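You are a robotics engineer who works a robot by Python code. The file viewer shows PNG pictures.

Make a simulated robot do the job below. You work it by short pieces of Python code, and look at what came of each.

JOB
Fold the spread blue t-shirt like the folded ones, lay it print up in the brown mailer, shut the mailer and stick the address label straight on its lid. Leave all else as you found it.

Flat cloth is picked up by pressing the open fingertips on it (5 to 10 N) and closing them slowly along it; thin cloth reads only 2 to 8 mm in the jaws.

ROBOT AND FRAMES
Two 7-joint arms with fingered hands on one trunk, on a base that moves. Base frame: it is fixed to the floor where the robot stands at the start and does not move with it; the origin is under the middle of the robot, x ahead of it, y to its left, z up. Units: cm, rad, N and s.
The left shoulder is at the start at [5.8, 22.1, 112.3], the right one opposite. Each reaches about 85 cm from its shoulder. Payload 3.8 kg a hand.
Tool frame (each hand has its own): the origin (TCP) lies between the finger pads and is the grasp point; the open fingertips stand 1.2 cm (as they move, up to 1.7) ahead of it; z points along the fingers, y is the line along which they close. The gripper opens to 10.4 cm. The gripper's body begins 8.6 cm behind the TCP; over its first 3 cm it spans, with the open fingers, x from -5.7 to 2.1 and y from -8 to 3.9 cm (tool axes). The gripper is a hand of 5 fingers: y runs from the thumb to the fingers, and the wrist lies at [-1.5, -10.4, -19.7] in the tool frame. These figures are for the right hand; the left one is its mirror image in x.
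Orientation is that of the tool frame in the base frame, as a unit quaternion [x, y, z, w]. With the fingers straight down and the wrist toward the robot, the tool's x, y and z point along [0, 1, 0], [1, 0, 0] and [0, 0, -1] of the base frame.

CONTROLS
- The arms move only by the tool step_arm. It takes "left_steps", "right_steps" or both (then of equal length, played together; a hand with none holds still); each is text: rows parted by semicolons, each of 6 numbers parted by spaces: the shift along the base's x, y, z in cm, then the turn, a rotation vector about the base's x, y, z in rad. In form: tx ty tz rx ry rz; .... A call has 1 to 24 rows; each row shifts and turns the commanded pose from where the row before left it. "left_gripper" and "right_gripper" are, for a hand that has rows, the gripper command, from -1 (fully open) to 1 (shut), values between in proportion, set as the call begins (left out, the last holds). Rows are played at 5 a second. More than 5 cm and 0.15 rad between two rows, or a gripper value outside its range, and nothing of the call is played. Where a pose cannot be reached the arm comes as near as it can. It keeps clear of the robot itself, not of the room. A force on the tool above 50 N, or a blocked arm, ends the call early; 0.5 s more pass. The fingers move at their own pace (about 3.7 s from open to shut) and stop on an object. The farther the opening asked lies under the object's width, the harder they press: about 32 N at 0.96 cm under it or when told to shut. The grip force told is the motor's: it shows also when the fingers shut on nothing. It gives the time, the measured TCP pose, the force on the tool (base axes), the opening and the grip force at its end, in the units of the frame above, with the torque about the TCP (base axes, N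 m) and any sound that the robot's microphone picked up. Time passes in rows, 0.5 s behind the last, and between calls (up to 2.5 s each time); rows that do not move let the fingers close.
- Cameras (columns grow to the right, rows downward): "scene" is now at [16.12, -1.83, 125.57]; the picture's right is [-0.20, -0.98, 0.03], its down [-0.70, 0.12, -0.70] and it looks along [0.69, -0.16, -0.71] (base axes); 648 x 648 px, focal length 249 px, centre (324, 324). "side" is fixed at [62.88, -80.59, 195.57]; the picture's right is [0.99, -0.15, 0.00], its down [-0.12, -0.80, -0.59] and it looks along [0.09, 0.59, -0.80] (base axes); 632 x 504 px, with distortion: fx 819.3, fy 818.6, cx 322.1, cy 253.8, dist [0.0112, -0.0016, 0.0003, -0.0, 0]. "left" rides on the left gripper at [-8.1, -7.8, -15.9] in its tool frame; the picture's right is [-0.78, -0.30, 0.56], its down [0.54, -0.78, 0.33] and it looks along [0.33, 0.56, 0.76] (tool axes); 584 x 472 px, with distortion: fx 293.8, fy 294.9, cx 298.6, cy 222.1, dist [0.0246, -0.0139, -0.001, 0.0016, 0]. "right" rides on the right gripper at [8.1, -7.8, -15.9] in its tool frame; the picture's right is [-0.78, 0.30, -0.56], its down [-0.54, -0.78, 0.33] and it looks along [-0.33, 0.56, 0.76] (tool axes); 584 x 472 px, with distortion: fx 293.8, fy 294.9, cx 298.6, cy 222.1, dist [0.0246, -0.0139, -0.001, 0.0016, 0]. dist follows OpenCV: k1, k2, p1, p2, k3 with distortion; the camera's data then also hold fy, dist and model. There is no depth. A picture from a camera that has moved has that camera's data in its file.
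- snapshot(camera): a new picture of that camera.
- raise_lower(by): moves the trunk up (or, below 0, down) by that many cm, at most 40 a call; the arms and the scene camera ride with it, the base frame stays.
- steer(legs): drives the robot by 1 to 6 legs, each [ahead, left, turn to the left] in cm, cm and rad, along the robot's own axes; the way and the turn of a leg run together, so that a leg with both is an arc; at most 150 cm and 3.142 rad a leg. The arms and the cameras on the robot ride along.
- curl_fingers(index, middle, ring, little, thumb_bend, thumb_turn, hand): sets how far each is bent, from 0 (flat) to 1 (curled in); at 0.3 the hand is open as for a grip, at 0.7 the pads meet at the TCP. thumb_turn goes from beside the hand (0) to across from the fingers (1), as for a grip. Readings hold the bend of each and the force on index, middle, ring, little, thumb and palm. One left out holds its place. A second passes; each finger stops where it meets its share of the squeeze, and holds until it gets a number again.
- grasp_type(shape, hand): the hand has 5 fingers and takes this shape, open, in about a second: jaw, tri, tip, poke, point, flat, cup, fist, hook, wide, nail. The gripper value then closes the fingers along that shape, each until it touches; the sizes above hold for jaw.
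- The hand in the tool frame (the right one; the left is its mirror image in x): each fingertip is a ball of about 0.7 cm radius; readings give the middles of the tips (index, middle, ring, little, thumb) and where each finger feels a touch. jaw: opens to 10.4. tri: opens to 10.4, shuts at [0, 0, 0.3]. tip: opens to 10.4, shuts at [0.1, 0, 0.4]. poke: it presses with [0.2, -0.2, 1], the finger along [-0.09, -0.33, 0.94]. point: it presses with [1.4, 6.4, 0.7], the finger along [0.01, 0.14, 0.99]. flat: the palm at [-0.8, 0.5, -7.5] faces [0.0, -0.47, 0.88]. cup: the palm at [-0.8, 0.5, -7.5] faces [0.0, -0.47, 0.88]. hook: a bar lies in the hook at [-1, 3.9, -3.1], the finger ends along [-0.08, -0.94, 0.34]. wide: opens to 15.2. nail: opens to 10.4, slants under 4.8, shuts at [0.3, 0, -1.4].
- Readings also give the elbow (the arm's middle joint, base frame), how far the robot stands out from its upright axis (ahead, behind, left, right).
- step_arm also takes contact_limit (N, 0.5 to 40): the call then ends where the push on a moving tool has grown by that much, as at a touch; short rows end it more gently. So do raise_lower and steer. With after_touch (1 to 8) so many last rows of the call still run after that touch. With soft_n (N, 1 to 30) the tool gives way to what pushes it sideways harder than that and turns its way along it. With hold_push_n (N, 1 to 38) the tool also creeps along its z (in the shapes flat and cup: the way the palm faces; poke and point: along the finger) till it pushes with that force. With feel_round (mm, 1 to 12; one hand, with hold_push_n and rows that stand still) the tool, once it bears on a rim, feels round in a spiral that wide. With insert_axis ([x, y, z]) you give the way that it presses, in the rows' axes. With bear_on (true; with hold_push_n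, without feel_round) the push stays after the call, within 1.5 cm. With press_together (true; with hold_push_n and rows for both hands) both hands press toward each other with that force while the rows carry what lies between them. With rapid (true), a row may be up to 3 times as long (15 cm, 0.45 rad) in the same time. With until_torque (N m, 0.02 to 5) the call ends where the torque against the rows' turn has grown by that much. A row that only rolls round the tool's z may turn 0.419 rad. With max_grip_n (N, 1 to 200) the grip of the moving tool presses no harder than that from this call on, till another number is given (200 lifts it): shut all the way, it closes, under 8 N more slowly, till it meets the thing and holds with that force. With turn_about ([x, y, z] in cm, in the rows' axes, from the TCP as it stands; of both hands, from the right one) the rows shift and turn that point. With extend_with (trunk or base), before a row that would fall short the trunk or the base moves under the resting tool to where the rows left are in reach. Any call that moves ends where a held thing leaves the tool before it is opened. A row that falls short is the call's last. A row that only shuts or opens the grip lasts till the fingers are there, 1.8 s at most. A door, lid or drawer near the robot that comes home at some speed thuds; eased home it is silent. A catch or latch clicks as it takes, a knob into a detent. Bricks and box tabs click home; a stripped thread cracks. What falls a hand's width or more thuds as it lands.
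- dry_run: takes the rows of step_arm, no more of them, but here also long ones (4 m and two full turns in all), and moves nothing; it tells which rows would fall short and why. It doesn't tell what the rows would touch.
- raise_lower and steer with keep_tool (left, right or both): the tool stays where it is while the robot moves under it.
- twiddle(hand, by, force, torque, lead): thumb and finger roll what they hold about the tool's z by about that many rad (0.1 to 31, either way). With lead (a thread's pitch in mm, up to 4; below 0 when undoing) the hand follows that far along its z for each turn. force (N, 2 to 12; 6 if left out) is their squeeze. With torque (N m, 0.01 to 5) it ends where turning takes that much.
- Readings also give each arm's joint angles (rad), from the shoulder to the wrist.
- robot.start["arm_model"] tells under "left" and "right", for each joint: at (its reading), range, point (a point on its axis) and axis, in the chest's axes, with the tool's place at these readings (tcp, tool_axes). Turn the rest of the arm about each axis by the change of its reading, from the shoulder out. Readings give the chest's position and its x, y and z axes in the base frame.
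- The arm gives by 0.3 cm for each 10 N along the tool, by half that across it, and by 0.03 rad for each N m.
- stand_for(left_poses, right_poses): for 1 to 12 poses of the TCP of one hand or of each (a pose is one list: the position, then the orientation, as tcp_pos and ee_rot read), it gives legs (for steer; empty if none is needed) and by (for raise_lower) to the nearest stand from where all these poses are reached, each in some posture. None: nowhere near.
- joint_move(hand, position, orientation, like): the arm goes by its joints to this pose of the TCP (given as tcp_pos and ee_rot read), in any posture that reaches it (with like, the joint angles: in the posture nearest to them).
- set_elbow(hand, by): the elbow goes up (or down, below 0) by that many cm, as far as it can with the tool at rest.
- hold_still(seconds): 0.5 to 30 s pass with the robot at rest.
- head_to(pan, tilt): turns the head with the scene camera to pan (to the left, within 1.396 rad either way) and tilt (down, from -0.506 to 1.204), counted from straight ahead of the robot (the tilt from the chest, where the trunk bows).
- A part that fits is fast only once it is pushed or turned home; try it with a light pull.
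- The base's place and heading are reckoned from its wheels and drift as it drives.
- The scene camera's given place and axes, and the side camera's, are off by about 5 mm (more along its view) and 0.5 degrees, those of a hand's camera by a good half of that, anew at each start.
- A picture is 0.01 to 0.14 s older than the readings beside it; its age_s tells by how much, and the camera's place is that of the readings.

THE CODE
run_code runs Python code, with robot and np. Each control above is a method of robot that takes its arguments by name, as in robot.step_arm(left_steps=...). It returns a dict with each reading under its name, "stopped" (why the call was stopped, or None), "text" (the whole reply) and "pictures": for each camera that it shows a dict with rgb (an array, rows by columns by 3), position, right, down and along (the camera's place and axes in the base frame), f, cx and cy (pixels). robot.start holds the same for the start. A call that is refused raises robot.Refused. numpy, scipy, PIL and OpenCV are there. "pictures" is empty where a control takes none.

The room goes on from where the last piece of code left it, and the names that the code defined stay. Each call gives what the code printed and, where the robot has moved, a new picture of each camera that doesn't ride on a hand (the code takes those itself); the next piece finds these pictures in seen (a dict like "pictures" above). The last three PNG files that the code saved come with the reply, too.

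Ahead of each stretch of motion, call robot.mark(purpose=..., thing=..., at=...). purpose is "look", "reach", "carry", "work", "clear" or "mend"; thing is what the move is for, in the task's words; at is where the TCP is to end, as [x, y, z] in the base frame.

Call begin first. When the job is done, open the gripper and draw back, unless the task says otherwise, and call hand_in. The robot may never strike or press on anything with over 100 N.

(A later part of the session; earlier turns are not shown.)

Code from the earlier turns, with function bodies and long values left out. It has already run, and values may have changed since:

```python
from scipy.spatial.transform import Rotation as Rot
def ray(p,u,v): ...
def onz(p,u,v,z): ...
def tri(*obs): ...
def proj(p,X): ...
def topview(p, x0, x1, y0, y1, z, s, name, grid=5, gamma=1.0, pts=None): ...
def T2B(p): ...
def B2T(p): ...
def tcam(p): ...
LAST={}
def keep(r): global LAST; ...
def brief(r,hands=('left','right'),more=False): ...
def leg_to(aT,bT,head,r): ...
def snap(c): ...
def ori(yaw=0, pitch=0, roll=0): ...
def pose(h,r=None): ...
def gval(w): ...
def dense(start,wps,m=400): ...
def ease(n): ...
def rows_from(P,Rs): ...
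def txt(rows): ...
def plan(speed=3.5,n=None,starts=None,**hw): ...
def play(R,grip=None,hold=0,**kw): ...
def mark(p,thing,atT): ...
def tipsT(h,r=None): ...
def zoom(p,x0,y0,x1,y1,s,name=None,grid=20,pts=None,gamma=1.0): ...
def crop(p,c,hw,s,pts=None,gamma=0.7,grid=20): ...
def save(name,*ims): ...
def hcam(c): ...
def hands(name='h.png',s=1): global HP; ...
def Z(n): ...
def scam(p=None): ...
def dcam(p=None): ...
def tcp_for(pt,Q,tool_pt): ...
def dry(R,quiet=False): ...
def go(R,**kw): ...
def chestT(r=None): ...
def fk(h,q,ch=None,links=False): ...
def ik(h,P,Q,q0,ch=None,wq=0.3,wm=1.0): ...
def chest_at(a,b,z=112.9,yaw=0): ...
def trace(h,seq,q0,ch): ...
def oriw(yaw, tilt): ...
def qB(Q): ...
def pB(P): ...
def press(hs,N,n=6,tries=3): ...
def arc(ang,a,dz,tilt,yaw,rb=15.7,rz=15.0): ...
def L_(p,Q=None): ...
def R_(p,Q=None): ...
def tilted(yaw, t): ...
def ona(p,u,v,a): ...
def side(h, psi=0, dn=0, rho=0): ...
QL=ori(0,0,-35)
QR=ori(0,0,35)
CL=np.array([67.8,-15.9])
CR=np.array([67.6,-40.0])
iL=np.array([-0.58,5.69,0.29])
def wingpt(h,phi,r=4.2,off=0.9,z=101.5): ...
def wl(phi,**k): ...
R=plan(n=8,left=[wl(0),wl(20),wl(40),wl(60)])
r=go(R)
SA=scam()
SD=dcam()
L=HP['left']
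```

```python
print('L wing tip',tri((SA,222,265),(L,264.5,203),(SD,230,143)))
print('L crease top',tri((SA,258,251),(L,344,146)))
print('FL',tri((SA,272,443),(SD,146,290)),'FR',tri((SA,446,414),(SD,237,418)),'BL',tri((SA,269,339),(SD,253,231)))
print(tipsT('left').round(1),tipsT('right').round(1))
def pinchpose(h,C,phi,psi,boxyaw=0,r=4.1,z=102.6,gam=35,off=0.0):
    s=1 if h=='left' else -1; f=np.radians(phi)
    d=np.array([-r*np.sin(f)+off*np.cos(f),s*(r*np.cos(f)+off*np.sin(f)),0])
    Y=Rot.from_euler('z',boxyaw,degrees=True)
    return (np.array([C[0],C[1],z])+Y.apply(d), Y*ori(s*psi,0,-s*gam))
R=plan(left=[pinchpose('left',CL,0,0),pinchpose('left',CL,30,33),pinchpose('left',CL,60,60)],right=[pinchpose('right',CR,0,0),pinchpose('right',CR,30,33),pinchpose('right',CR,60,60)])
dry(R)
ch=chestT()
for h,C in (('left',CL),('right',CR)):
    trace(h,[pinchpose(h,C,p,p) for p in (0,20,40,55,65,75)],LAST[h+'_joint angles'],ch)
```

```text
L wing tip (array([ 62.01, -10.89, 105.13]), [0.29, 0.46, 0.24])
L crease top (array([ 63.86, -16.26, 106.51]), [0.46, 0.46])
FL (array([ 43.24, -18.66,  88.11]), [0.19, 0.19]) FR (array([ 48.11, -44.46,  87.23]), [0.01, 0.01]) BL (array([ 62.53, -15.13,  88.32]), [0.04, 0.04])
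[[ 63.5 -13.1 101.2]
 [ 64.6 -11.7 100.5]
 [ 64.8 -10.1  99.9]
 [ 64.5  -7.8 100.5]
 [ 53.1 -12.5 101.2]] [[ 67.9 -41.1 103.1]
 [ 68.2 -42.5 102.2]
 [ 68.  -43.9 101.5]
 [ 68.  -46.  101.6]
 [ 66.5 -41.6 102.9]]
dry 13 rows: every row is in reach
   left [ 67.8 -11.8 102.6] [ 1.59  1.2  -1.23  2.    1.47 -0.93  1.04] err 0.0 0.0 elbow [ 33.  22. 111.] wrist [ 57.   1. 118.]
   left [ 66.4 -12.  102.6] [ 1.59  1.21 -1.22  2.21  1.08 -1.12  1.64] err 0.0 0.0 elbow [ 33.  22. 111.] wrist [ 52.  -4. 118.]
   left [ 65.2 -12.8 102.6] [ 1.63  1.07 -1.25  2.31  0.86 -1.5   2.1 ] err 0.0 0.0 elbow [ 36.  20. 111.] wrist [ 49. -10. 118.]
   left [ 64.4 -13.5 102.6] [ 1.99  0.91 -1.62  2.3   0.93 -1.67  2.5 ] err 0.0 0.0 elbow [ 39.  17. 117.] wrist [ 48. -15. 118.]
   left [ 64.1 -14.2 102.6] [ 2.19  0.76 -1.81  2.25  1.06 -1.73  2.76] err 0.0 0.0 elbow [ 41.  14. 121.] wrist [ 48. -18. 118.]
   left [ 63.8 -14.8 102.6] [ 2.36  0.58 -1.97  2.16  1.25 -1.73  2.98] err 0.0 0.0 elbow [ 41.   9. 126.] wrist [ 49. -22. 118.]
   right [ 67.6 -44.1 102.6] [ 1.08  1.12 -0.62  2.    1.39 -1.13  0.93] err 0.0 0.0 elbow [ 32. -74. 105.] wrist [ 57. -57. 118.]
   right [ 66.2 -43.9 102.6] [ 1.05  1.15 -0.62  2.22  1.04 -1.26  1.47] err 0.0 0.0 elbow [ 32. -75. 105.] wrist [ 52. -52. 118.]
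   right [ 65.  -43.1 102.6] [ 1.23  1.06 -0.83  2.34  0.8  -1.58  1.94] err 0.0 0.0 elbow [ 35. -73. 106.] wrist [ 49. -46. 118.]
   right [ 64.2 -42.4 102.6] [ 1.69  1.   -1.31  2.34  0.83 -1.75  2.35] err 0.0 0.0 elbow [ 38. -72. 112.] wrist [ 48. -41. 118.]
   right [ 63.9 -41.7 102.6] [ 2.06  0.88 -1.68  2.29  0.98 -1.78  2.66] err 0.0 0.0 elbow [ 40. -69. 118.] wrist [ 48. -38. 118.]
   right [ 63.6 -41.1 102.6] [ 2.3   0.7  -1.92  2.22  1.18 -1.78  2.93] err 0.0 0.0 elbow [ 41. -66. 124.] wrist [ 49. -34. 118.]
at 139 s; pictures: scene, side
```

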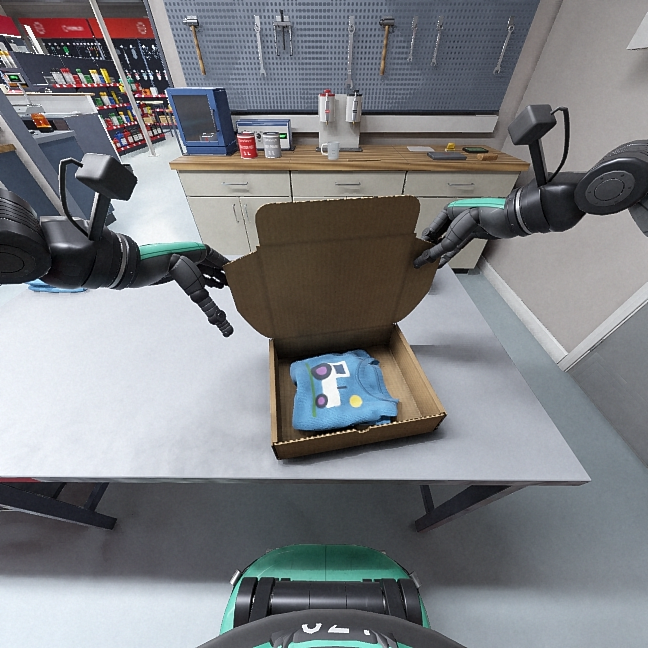

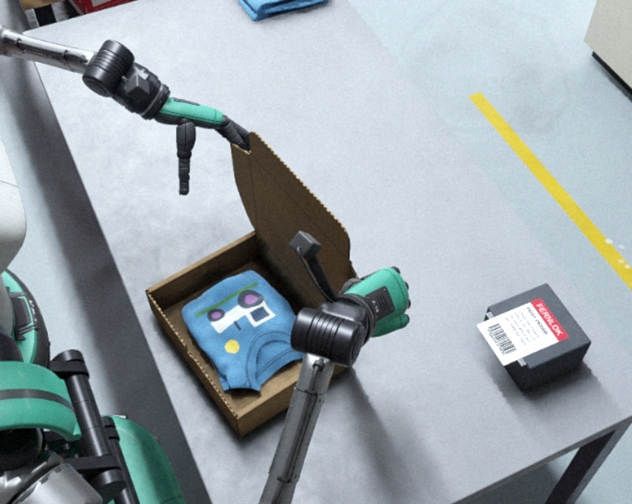

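```python
mark('mend','mailer lid (pinch both flaps)',[62.5,-12.2,102.6])
R=plan(n=8,left=[([62.5,-12.25,102.6],ori(13,0,-35))],right=[([67.7,-41.8,103.05],ori(1,0,35)),([68.0,-44.0,102.6],ori(7,0,35))])
R['right']=np.vstack([np.zeros((3,6)),R['right']]); R['left']=np.vstack([R['left'],np.zeros((3,6))])
r=go(R,grip={'left':gval(2.2),'right':gval(2.2)},hold=1); brief(r)
hands(None); im0=np.hstack([crop(HP[h],pose(h)[0],100,3,None,gamma=0.6) for h in ['left','right']])
r=keep(robot.step_arm(left_steps=Z(2),right_steps=Z(2),left_gripper=1,right_gripper=1,max_grip_n=14)); brief(r,more=True)
hands(None); im1=np.hstack([crop(HP[h],pose(h)[0],100,3,None,gamma=0.6) for h in ['left','right']])
save('b.png',np.vstack([im0,im1]))
```

```text
t 141.9 stopped: None
  left tcpT [ 62.57 -12.24 102.56] F_T [-0.3  0.2  0.4] w 2.15 gf 0.0 ff [0.0, 0.0, 0.1, 0.1, 0.0, 0.0]
  right tcpT [ 68.   -44.01 102.54] F_T [ 0.3  0.  -0.5] w 2.12 gf 0.0 ff [0.0, 0.0, 0.0, 0.0, 0.0, 0.0]
  > left joints allow a turn about the tool's z of: [0.698, -1.745]
  > right joints allow a turn about the tool's z of: [2.793, -2.094]
t 143.5 stopped: None
  left tcpT [ 62.53 -12.23 102.52] F_T [-0.1  0.6  0.7] w 0.0 gf 12.5 ff [6.6, 2.9, 2.6, 0.0, 11.3, 0.1]
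     tips [[-0.62, 0.62, 0.41], [1.14, 0.65, 0.28], [2.78, 0.32, -0.03], [4.3, 0.27, -1.22], [0.06, -0.73, 0.28]] q [1.581, 1.321, -1.201, 2.316, 1.194, -1.04, 1.524] elbowT [ 29.  23. 111.]
  right tcpT [ 68.04 -44.   102.5 ] F_T [ 0.6  0.7 -0.4] w 0.0 gf 14.2 ff [7.1, 5.5, 0.1, 0.0, 12.4, 0.1]
     tips [[0.71, 0.71, 0.35], [-1.06, 0.81, 0.39], [-2.69, 0.13, -0.01], [-4.14, 0.35, -1.16], [0.1, -0.45, 0.35]] q [1.096, 1.068, -0.616, 1.906, 1.487, -1.159, 0.75] elbowT [ 34. -74. 105.]
  > left_mean force: [-0.12, 0.32, 0.7]
  > left_touch: [[-0.58, 0.22, 0.38], [1.14, 0.16, 0.26], [2.39, 0.14, 0.35], -, [0.04, -0.13, 0.27]]
  > right_mean force: [0.17, 0.14, -0.26]
  > right_touch: [[0.68, 0.33, 0.43], [-1.14, 0.33, 0.41], -, -, [0.12, -0.07, 0.32]]
  > left joints allow a turn about the tool's z of: [0.698, -1.745]
  > right joints allow a turn about the tool's z of: [2.793, -2.094]
at 144 s; pictures: scene, side, b.png
```

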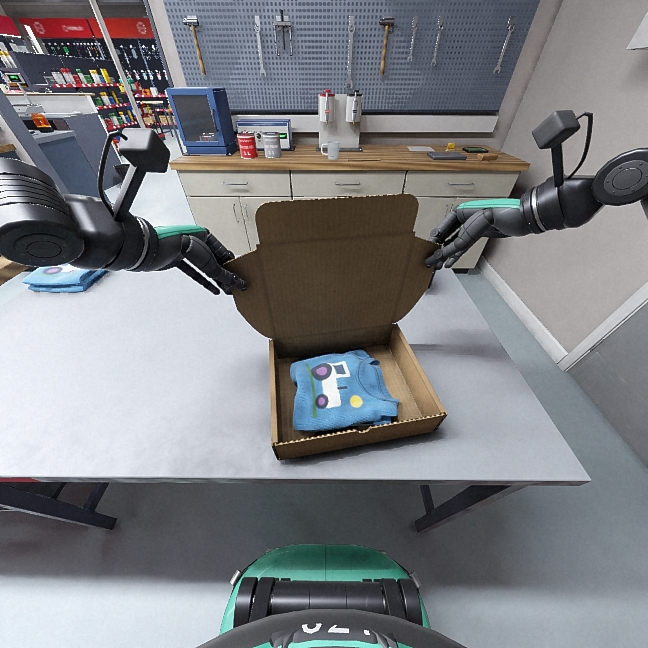

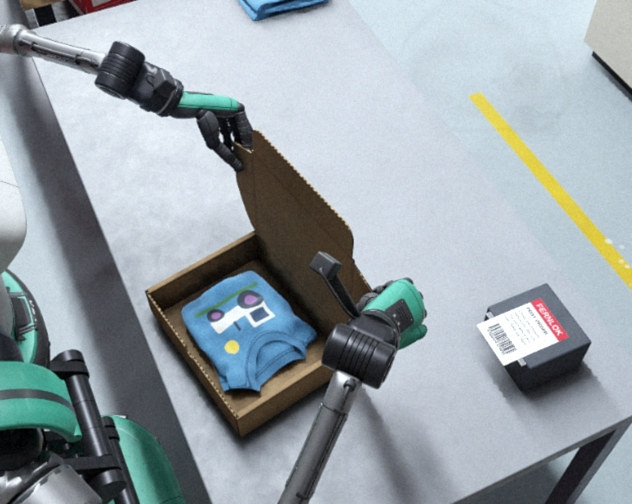

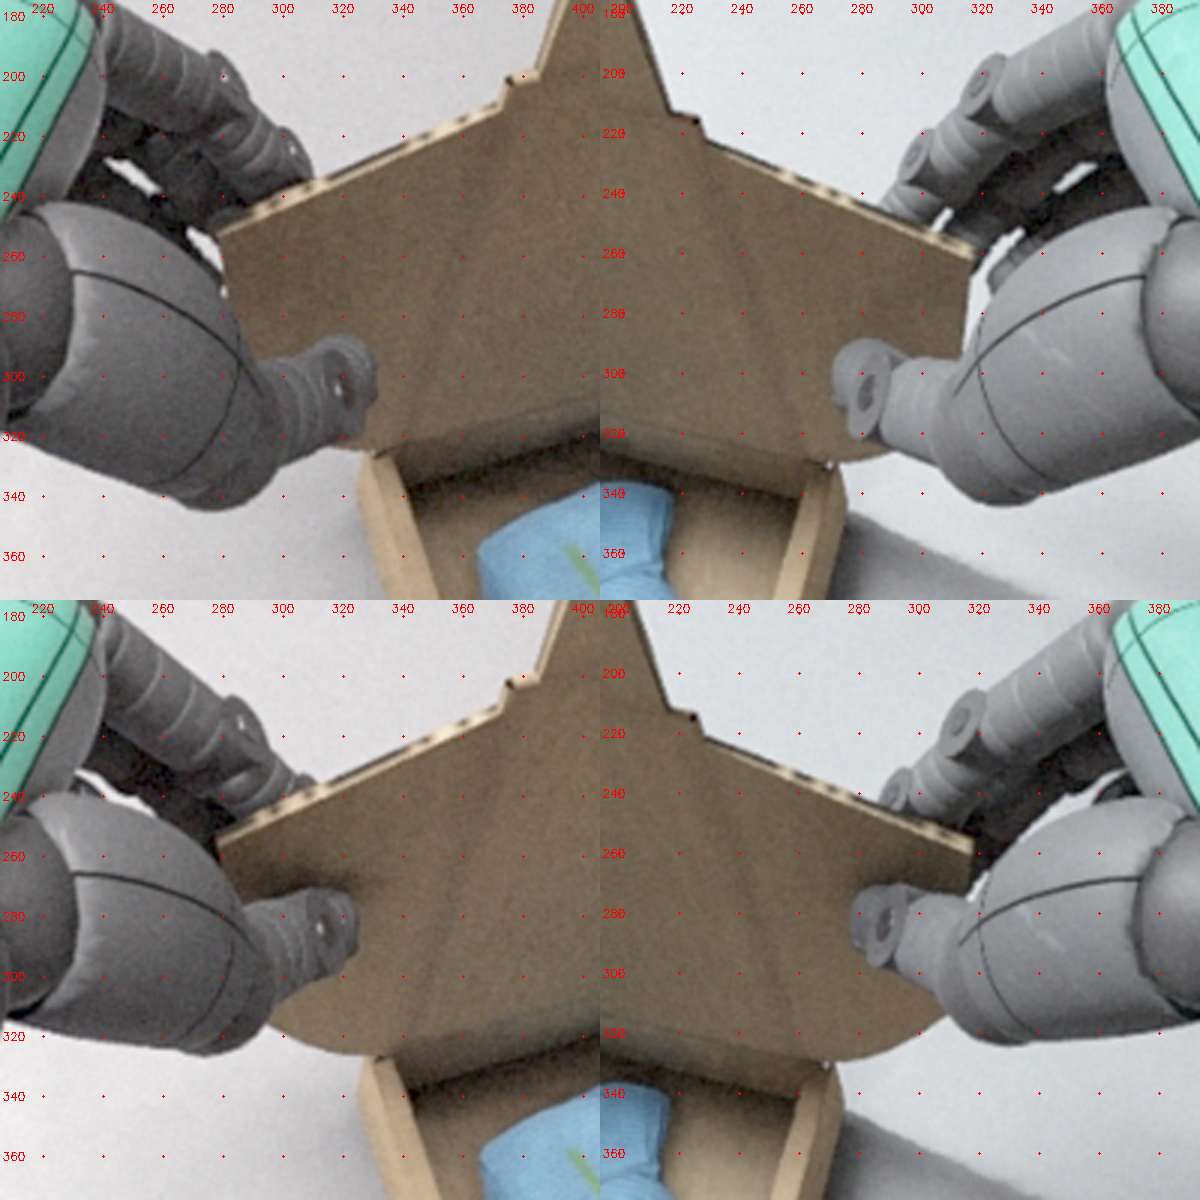

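```python
def on_tool_plane(h,p,u,v,y=0.0):
    P,Q=pose(h); n=Q.apply([0,1,0]); o,r=ray(p,u,v); return o+r*((P+n*y-o)@n)/(r@n)
for h,pts in (('left',[(372,213),(279,255)]),('right',[(227,222),(317,258)])):
    P,Q=pose(h)
    for uv in pts:
        X=on_tool_plane(h,HP[h],*uv,y=(0 if h=='left' else 0.1)); print(h,X.round(2),'horiz dist from TCP',np.linalg.norm((X-P)[:2]).round(2))
mark('work','mailer lid (fold both flaps)',pinchpose('left',CL,30,33)[0])
def PL(phi,psi,**k): return pinchpose('left',CL,phi,psi,**k)
def PR(phi,psi,**k): return pinchpose('right',CR,phi,psi,**k)
R1=plan(n=7,left=[PL(3,4)],right=[PR(3,4)])
R2=plan(n=7,starts={'left':PL(3,4),'right':PR(3,4)},left=[PL(15,18),PL(30,33)],right=[PR(15,18),PR(30,33)])
R={h:np.vstack([R1[h],R2[h]]) for h in R1}
r=go(R); brief(r)
hands()
```

```text
left [ 63.33 -15.71 107.85] horiz dist from TCP 3.57
left [ 62.18 -10.68 106.15] horiz dist from TCP 1.59
right [ 67.7  -40.04 106.81] horiz dist from TCP 3.97
right [ 68.31 -45.27 105.61] horiz dist from TCP 1.3
t 146.8 stopped: None
  left tcpT [ 65.74 -12.   102.65] F_T [0.  6.8 0.5] w 0.0 gf 13.8 ff [6.0, 5.3, 9.8, 0.1, 13.5, 0.0]
  right tcpT [ 65.51 -43.78 102.76] F_T [ 0.7 -7.   0.5] w 0.0 gf 14.1 ff [6.6, 8.5, 0.1, 0.0, 13.6, 0.1]
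  > left_touch: [[-0.49, -0.01, 0.27], [1.25, 0.45, 0.24], [2.56, 0.61, 0.59], -, [0.06, -0.21, 0.34]]
  > right_touch: [[0.4, 0.23, 0.29], [-1.29, 0.77, 0.39], -, -, [0.0, 0.06, 0.36]]
  > left joints allow a turn about the tool's z of: [1.047, -1.396]
  > right joints allow a turn about the tool's z of: [1.396, -1.047]
at 147 s; pictures: scene, side, h.png
```

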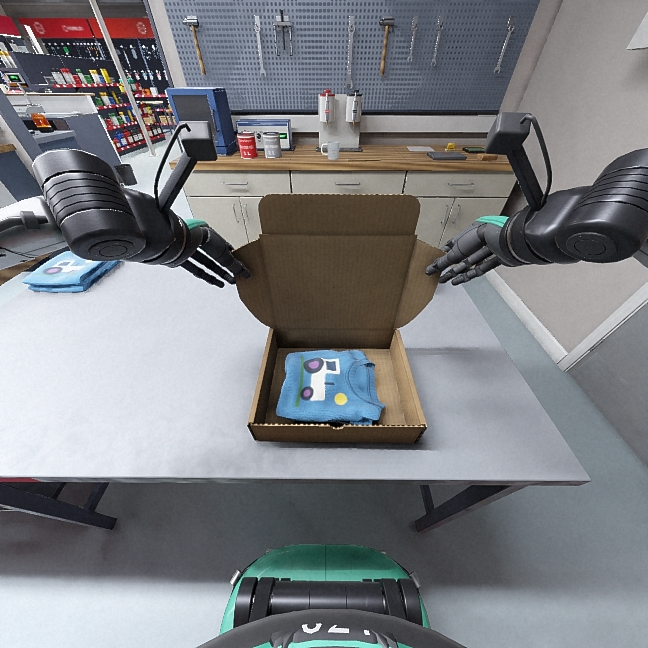

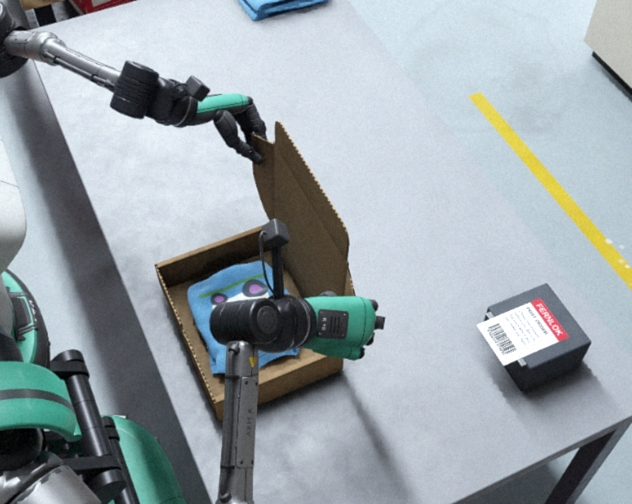

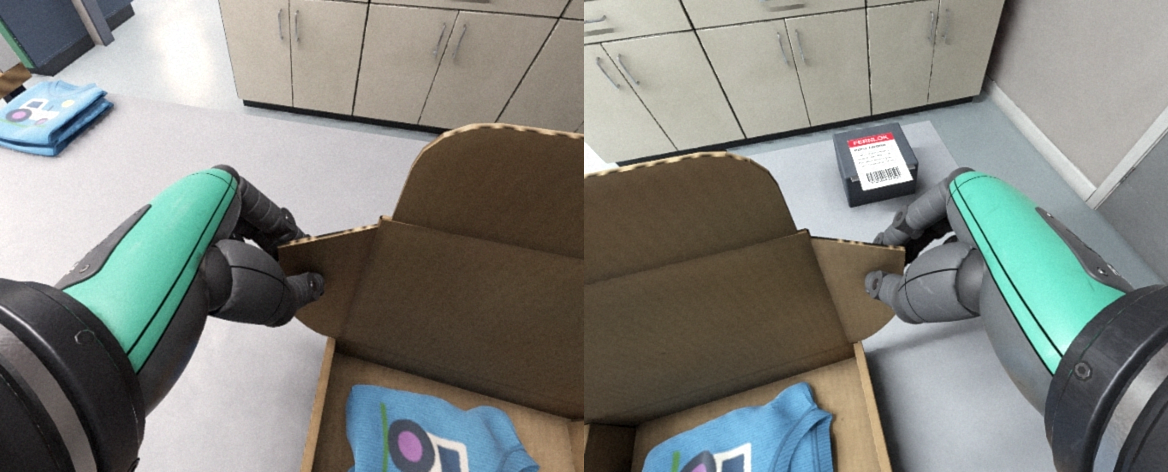

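```python
mark('work','mailer lid (fold both flaps)',PL(65,58)[0])
R=plan(n=9,left=[PL(45,45,r=3.9),PL(65,58,r=3.9)],right=[PR(45,45),PR(65,58)])
r=go(R,hold=2); brief(r,more=True); print(B2T(r['left_torque']),B2T(r['right_torque']))
hands()
```

```text
t 149.5 stopped: None
  left tcpT [ 64.29 -14.27 102.72] F_T [1.4 6.6 3.5] w 0.0 gf 14.2 ff [13.2, 3.0, 0.1, 0.1, 9.6, 0.0]
     tips [[-0.46, 0.91, 0.56], [1.02, 0.59, 0.27], [2.77, 0.32, -0.08], [4.3, 0.27, -1.22], [-0.12, -0.45, 0.3]] q [1.686, 0.826, -1.323, 2.278, 0.796, -1.883, 2.459] elbowT [ 41.  15. 112.]
  right tcpT [ 63.73 -41.68 102.85] F_T [-1.6 -5.1  4.9] w 0.0 gf 13.3 ff [9.7, 6.8, 1.2, 0.0, 12.1, 0.1]
     tips [[0.73, 0.76, 0.35], [-1.12, 0.71, 0.41], [-2.67, -0.19, -0.12], [-4.14, 0.35, -1.16], [0.22, -0.49, 0.36]] q [1.278, 0.806, -0.906, 2.332, 0.593, -2.007, 2.206] elbowT [ 40. -68. 104.]
  > left_mean force: [-1.66, 7.6, 2.12]
  > left_touch: [[-0.61, 0.52, 0.61], [0.93, 0.14, 0.42], -, -, [-0.01, -0.05, 0.24]]
  > right_mean force: [0.64, -5.7, 4.93]
  > right_touch: [[0.85, 0.42, 0.42], [-1.12, 0.2, 0.51], [-2.37, -0.25, 0.61], -, [0.22, 0.06, 0.34]]
  > left joints allow a turn about the tool's z of: [1.745, -0.524]
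  > right joints allow a turn about the tool's z of: [0.698, -1.571]
[0.03514958 0.08345362 0.09      ] [-0.07670558  0.02272123 -0.07      ]
at 150 s; pictures: scene, side, h.png
```

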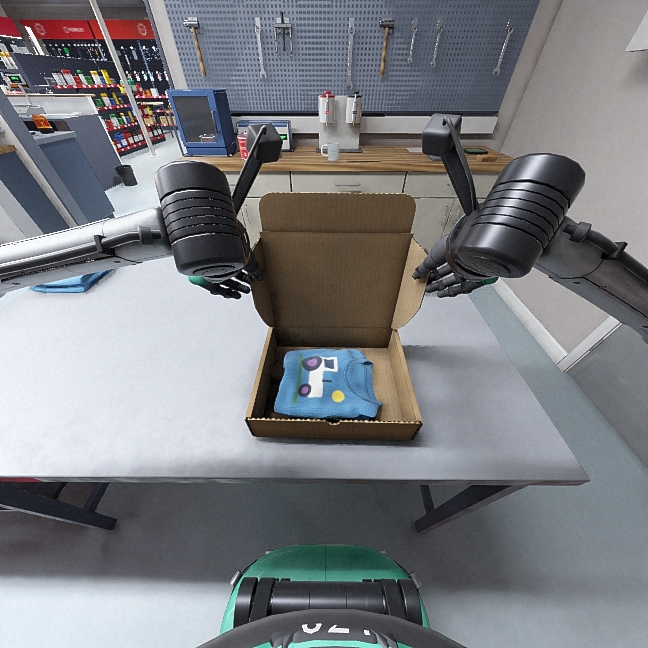

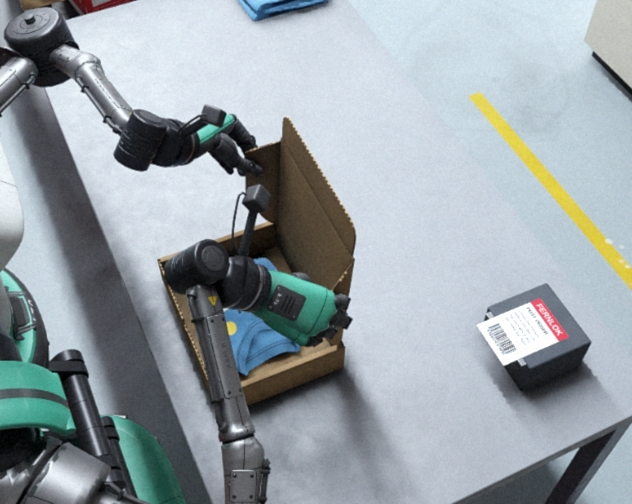

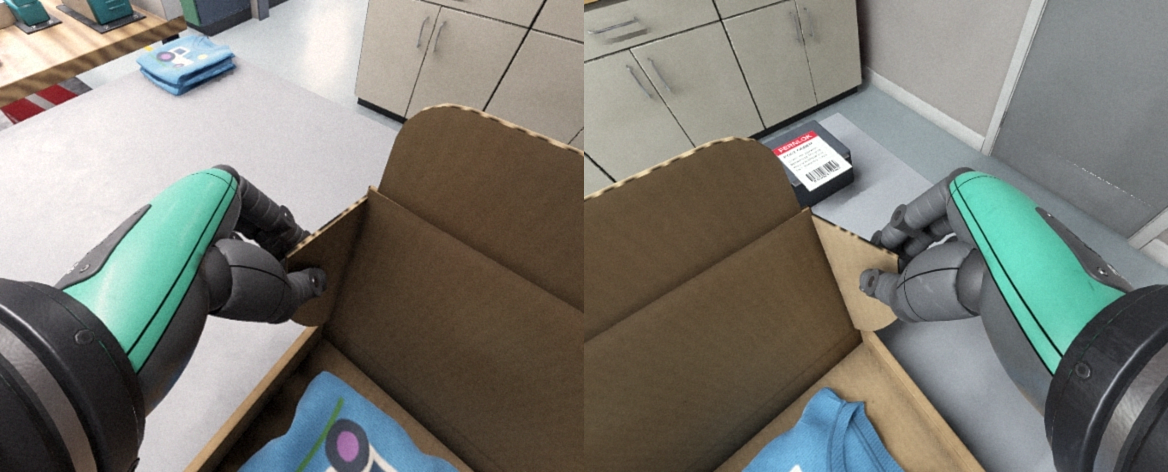

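```python
SA=scam(); SD=dcam(); L=HP['left']; Rr=HP['right']
save('a.png',zoom(SA,230,185,450,450,4,None,gamma=0.6,grid=10))
save('b.png',zoom(L,270,160,420,360,4,None,gamma=0.55,grid=10),zoom(Rr,190,180,340,380,4,None,gamma=0.55,grid=10))
```

```text
at 150 s; pictures: a.png, b.png
```

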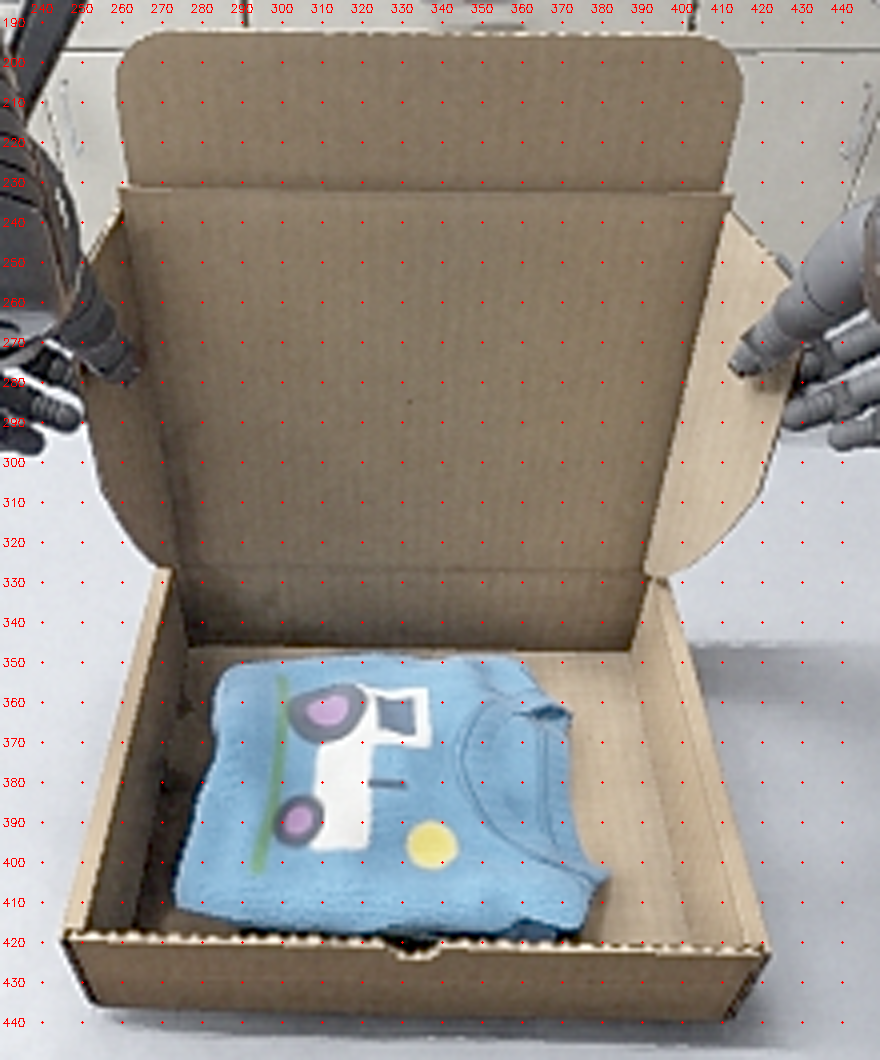

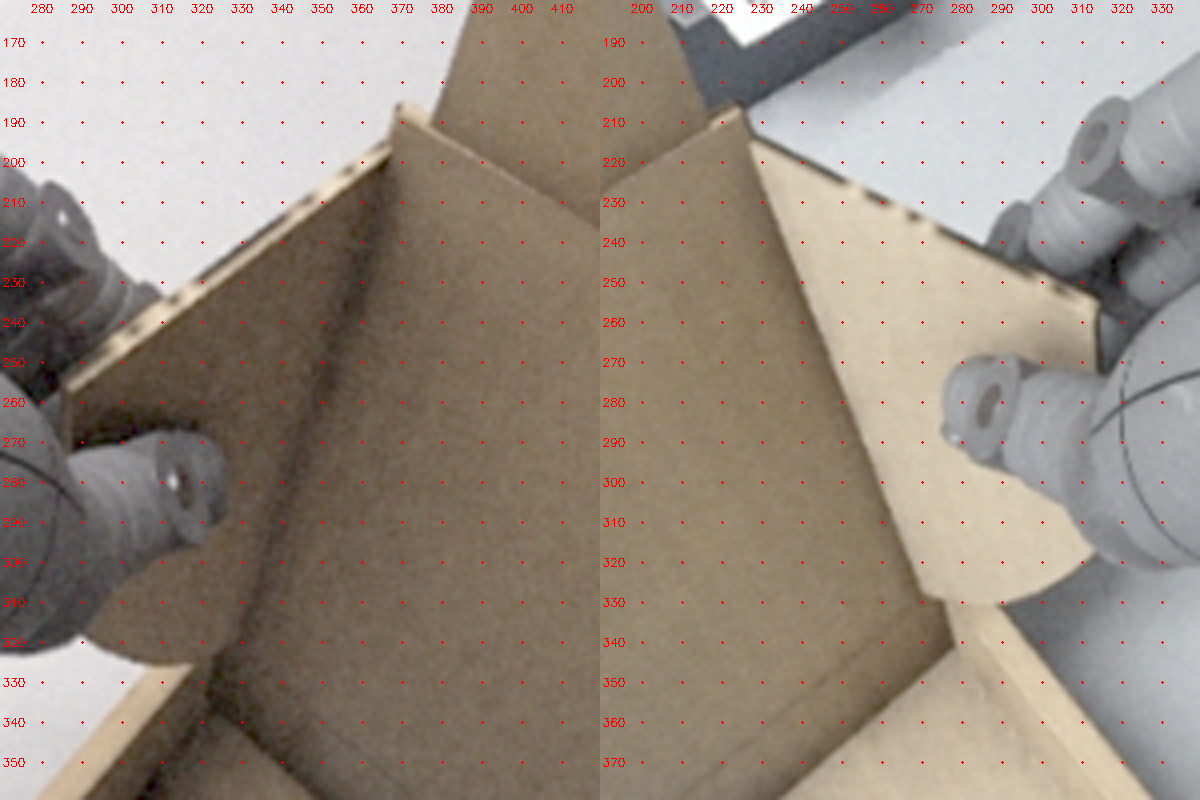

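```python
print('L crease top',tri((SA,260,237),(L,367,197)),onz(L,367,197,107.5).round(2))
print('R crease top',tri((SA,411,238),(Rr,228,215)),onz(Rr,228,215,106.6).round(2))
tl=onz(L,286,256,106.0); tr=onz(Rr,314,255,105.3); print(tl,tr)
cl=onz(L,367,197,107.5); cr=onz(Rr,228,215,106.6)
print('phiL',np.degrees(np.arctan2(cl[0]-tl[0],tl[1]-cl[1])),np.linalg.norm((tl-cl)[:2]),'phiR',np.degrees(np.arctan2(cr[0]-tr[0],cr[1]-tr[1])),np.linalg.norm((tr-cr)[:2]))
for nm,uv in dict(FL=(245.5,418.5),FR=(422,422),BL=(269,326),BR=(396.5,328.5)).items(): print(nm,onz(SA,*uv,88.1).round(1))
print(tipsT('left').round(1),tipsT('right').round(1))
```

```text
L crease top (array([ 70.27, -14.67, 105.37]), [0.23, 0.23]) [ 68.53 -15.17 107.5 ]
R crease top (array([ 68.43, -39.95, 106.01]), [0.34, 0.34]) [ 67.88 -40.11 106.6 ]
[ 63.26572142 -13.67760738 106.        ] [ 63.0964878  -42.69075323 105.3       ]
phiL 74.1719156467508 5.474263427748462 phiR 61.59550112202076 5.433121356643541
FL [ 46.9 -14.   88.1]
FR [ 46.4 -40.1  88.1]
BL [ 66.5 -14.4  88.1]
BR [ 65.8 -40.4  88.1]
[[ 65.4 -13.9 102.5]
 [ 64.  -13.4 101.9]
 [ 62.5 -12.8 101.2]
 [ 60.8 -11.8 101.2]
 [ 64.3 -14.8 102.5]] [[ 64.8 -41.9 103. ]
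 [ 63.5 -42.6 101.9]
 [ 61.7 -42.7 101.4]
 [ 60.5 -44.1 101.4]
 [ 63.8 -41.1 102.7]]
at 150 s; pictures: none, as the robot has not moved
```

```python
mark('work','mailer lid (fold both flaps)',[64.4,-15.5,102.7])
R=plan(n=6,left=[([64.3,-15.35,102.7],ori(53,0,-35))],right=[([63.8,-40.2,102.8],ori(-53,0,35))])
r=go(R,hold=2,max_grip_n=8); brief(r); print(B2T(r['left_torque']),B2T(r['right_torque']))
hands()
SA=scam(); zoom(SA,230,185,450,450,3,'a.png',gamma=0.6,grid=10)
```

```text
t 151.4 stopped: None
  left tcpT [ 64.24 -15.16 102.76] F_T [ 0.1 12.3  3.1] w 0.0 gf 7.9 ff [19.7, 0.6, 0.0, 0.1, 7.7, 0.0]
  right tcpT [ 63.9  -40.39 102.86] F_T [ -0.2 -10.2   6.8] w 0.0 gf 7.8 ff [15.9, 2.6, 0.0, 0.1, 8.1, 0.1]
  > left_mean force: [-3.16, 12.08, 2.37]
  > left_touch: [[-0.81, 0.92, 0.73], [0.76, 0.01, 0.49], -, -, [0.0, -0.85, -1.9]]
  > right_mean force: [2.4, -9.97, 6.95]
  > right_touch: [[0.7, 0.92, 0.59], [-0.65, 0.2, 0.92], -, -, [0.13, -0.73, -1.78]]
  > left joints allow a turn about the tool's z of: [1.571, -0.698]
  > right joints allow a turn about the tool's z of: [0.698, -1.571]
[0.10617485 0.041556   0.36      ] [-0.14382296  0.0426023  -0.28      ]
at 152 s; pictures: scene, side, h.png, a.png
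```

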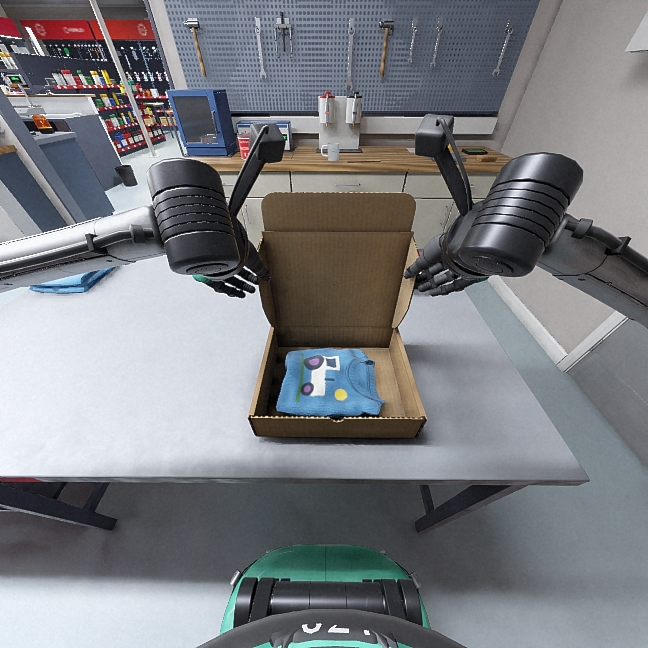

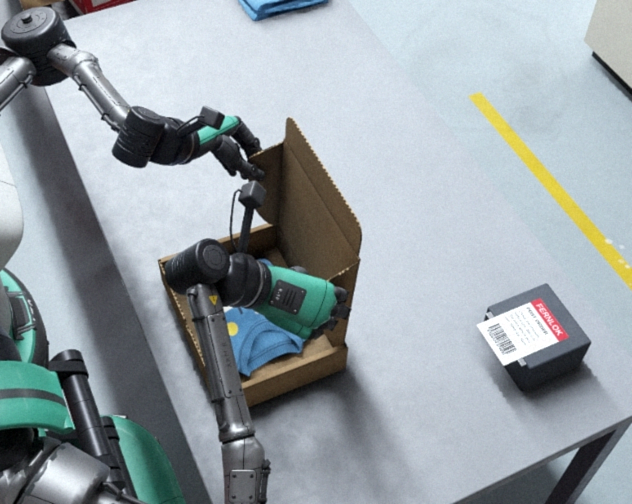

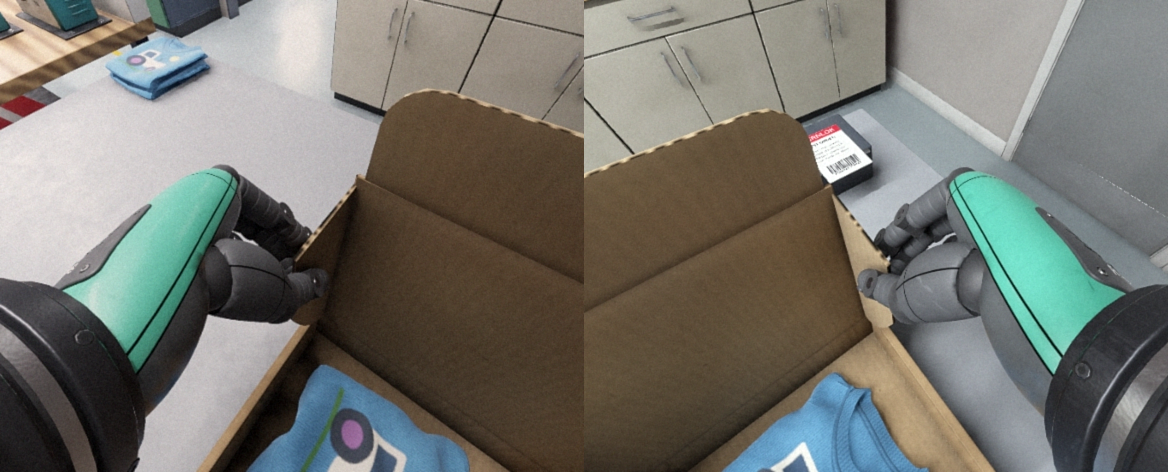

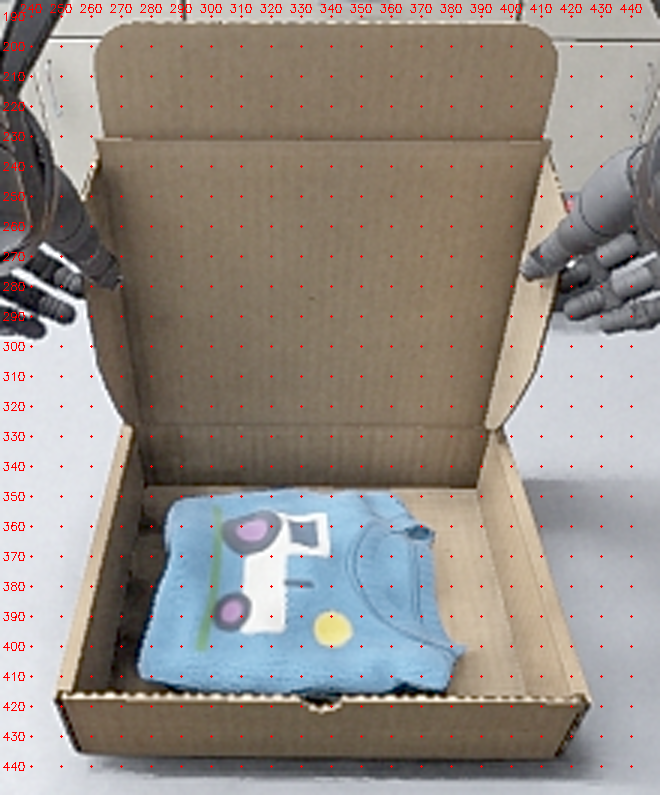

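```python
print(LAST['left_bend'],LAST['right_bend'])
try:
    r=keep(robot.curl_fingers(thumb_bend=0.35,hand='both'))
except robot.Refused as e:
    print('refused',e)
    r=keep(robot.curl_fingers(thumb_bend=0.35,hand='left')); brief(r)
    r=keep(robot.curl_fingers(thumb_bend=0.35,hand='right'))
brief(r,more=True); print(r['left_bend'],r['right_bend']); print(B2T(r['left_torque']),B2T(r['right_torque']))
hands()
SA=scam(); zoom(SA,230,185,450,450,3,'a.png',gamma=0.6,grid=10)
print(tipsT('left').round(1),tipsT('right').round(1))
```

```text
[0.63, 0.71, 0.71, 0.71, 0.7, 1.0] [0.65, 0.71, 0.72, 0.71, 0.7, 1.0]
refused name a hand and at least one of index, middle, ring, little, thumb_bend, thumb_turn, and nothing else
t 152.9 stopped: None
  left tcpT [ 64.17 -15.58 102.79] F_T [-1.2  4.7  2.5] w 4.05 gf 3.0 ff [5.1, 0.1, 0.0, 0.0, 0.1, 0.0]
  right tcpT [ 63.89 -40.35 102.87] F_T [ 0.8 -8.1  6.7] w 0.0 gf 8.1 ff [13.6, 2.4, 0.0, 0.0, 7.9, 0.1]
  > left_mean force: [-3.1, 5.87, 2.81]
  > left_touch: [[-0.87, 1.29, 0.95], -, -, -, -]
  > right_mean force: [3.25, -7.93, 6.87]
  > right_touch: [[0.75, 0.95, 0.62], [-0.68, 0.2, 0.81], -, -, [-0.08, -0.16, 0.05]]
t 154.2 stopped: None
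  left tcpT [ 64.24 -15.55 102.72] F_T [-0.6  4.   2.2] w 5.4 gf 1.8 ff [3.6, 0.4, 0.0, 0.0, 0.0, 0.0]
     tips [[-0.6, 1.62, 0.72], [1.02, 0.59, 0.27], [2.69, 0.25, -0.03], [4.3, 0.27, -1.22], [0.45, -5.13, 0.33]] q [1.679, 0.84, -1.311, 2.286, 0.806, -1.806, 2.386] elbowT [ 41.  15. 112.]
  right tcpT [ 63.86 -40.06 102.58] F_T [ 0.3 -3.2  1.5] w 3.83 gf 1.2 ff [2.2, 0.9, 0.1, 0.0, 0.0, 0.0]
     tips [[0.48, 1.46, 0.58], [-1.07, 0.65, 0.25], [-2.7, 0.12, -0.01], [-4.14, 0.35, -1.16], [-0.23, -3.72, 0.58]] q [1.321, 0.831, -0.953, 2.33, 0.649, -1.913, 2.185] elbowT [ 40. -69. 105.]
  > left_mean force: [-1.82, 3.59, 2.1]
  > left_touch: [[-0.88, 1.37, 0.89], [0.52, 0.39, 1.09], -, -, -]
  > right_mean force: [1.51, -4.07, 2.49]
  > right_touch: [[0.71, 1.08, 0.78], [-0.72, 0.2, 0.82], -, -, -]
[0.58, 0.7, 0.71, 0.71, 0.34, 1.0] [0.61, 0.7, 0.72, 0.71, 0.33, 1.0]
[0.02094881 0.03551264 0.06      ] [-0.00781578  0.0440331  -0.03      ]
[[ 65.9 -14.8 102.5]
 [ 64.  -14.7 101.9]
 [ 62.6 -14.  101.2]
 [ 61.  -12.8 101.3]
 [ 61.  -19.5 102.2]] [[ 65.3 -40.8 102.4]
 [ 63.7 -41.  101.8]
 [ 62.2 -41.5 101. ]
 [ 60.8 -42.8 101.2]
 [ 61.7 -37.  102. ]]
at 154 s; pictures: scene, side, h.png, a.png
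```

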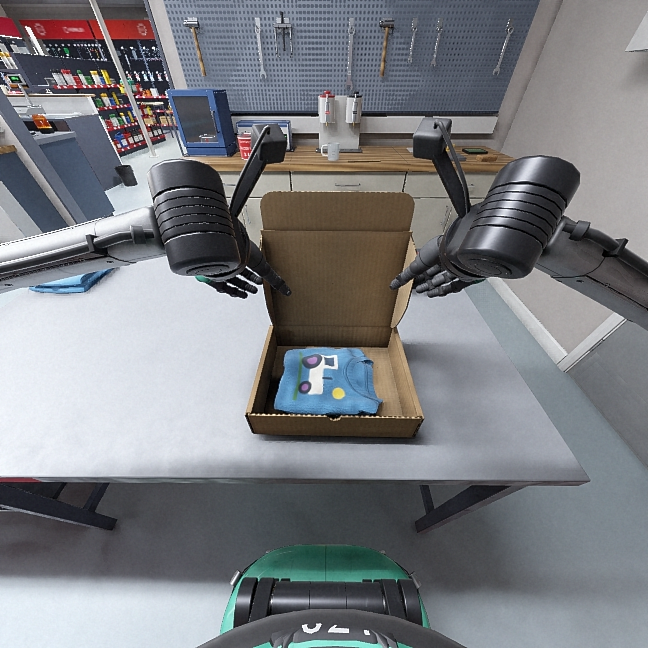

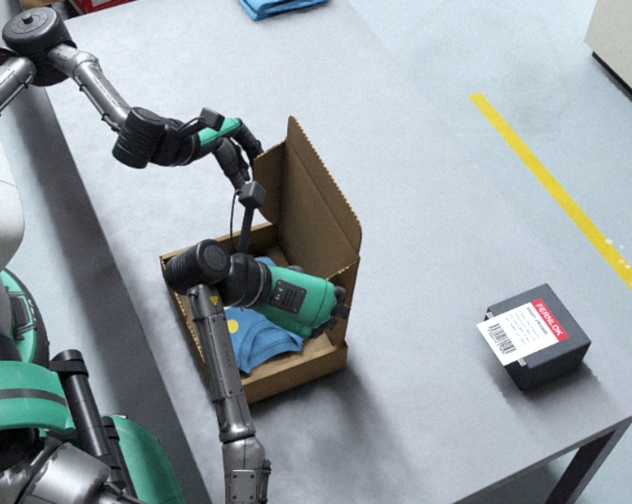

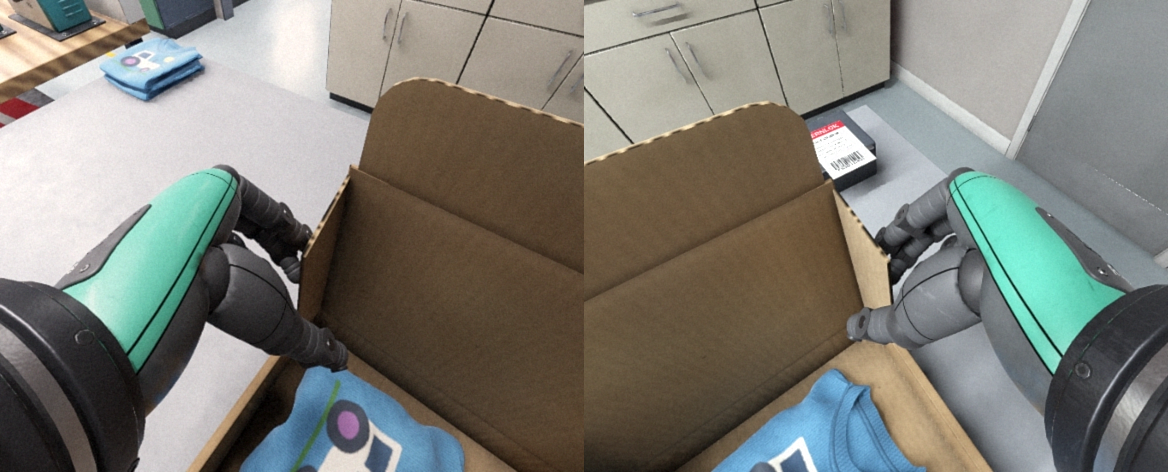

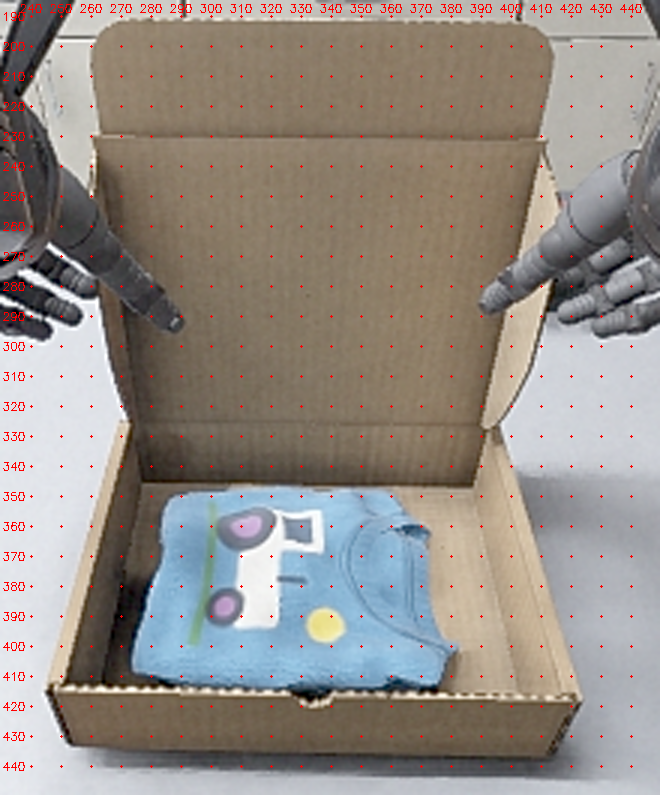

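```python
def tipoff(h,i=0): return np.array(LAST[h+'_fingertips'][i])
tl=tipsT('left')[0]; tr=tipsT('right')[0]
QL2=ori(38,0,-35); QR2=ori(-38,0,35)
mark('work','mailer lid (set the flap creases)',tcp_for(tl+[-0.1,-1.2,0],QL2,tipoff('left')))
R=plan(n=8,left=[(tcp_for(tl+[-0.1,-1.2,0.05],QL2,tipoff('left')),QL2)],right=[(tcp_for(tr+[-0.1,2.3,0.05],QR2,tipoff('right')),QR2)])
r=go(R,hold=2); brief(r)
hands()
SA=scam(); zoom(SA,230,185,450,450,3,'a.png',gamma=0.6,grid=10)
print(tipsT('left').round(1),tipsT('right').round(1))
```

```text
t 156.7 stopped: None
  left tcpT [ 64.06 -16.35 102.63] F_T [0.2 0.4 0.4] w 5.6 gf 0.0 ff [0.0, 0.7, 0.1, 0.1, 0.1, 0.0]
  right tcpT [ 63.7  -38.05 102.47] F_T [0.5 0.4 0.1] w 5.1 gf 0.1 ff [0.0, 0.0, 0.0, 0.0, 0.0, 0.0]
  > left_mean force: [-0.23, 1.58, 0.72]
  > left_touch: [-, [0.57, 0.27, 1.07], -, -, -]
  > right_mean force: [0.67, -0.66, 0.09]
  > left joints allow a turn about the tool's z of: [1.222, -1.047]
  > right joints allow a turn about the tool's z of: [1.047, -1.222]
[[ 66.2 -15.9 102.3]
 [ 64.1 -15.4 101.8]
 [ 62.9 -14.4 101.1]
 [ 61.7 -12.8 101.2]
 [ 59.9 -19.4 102.1]] [[ 65.3 -38.4 102.1]
 [ 63.8 -39.  101.7]
 [ 62.4 -39.9 100.9]
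 [ 61.5 -41.5 101.1]
 [ 59.6 -35.  101.9]]
at 157 s; pictures: scene, side, h.png, a.png
```

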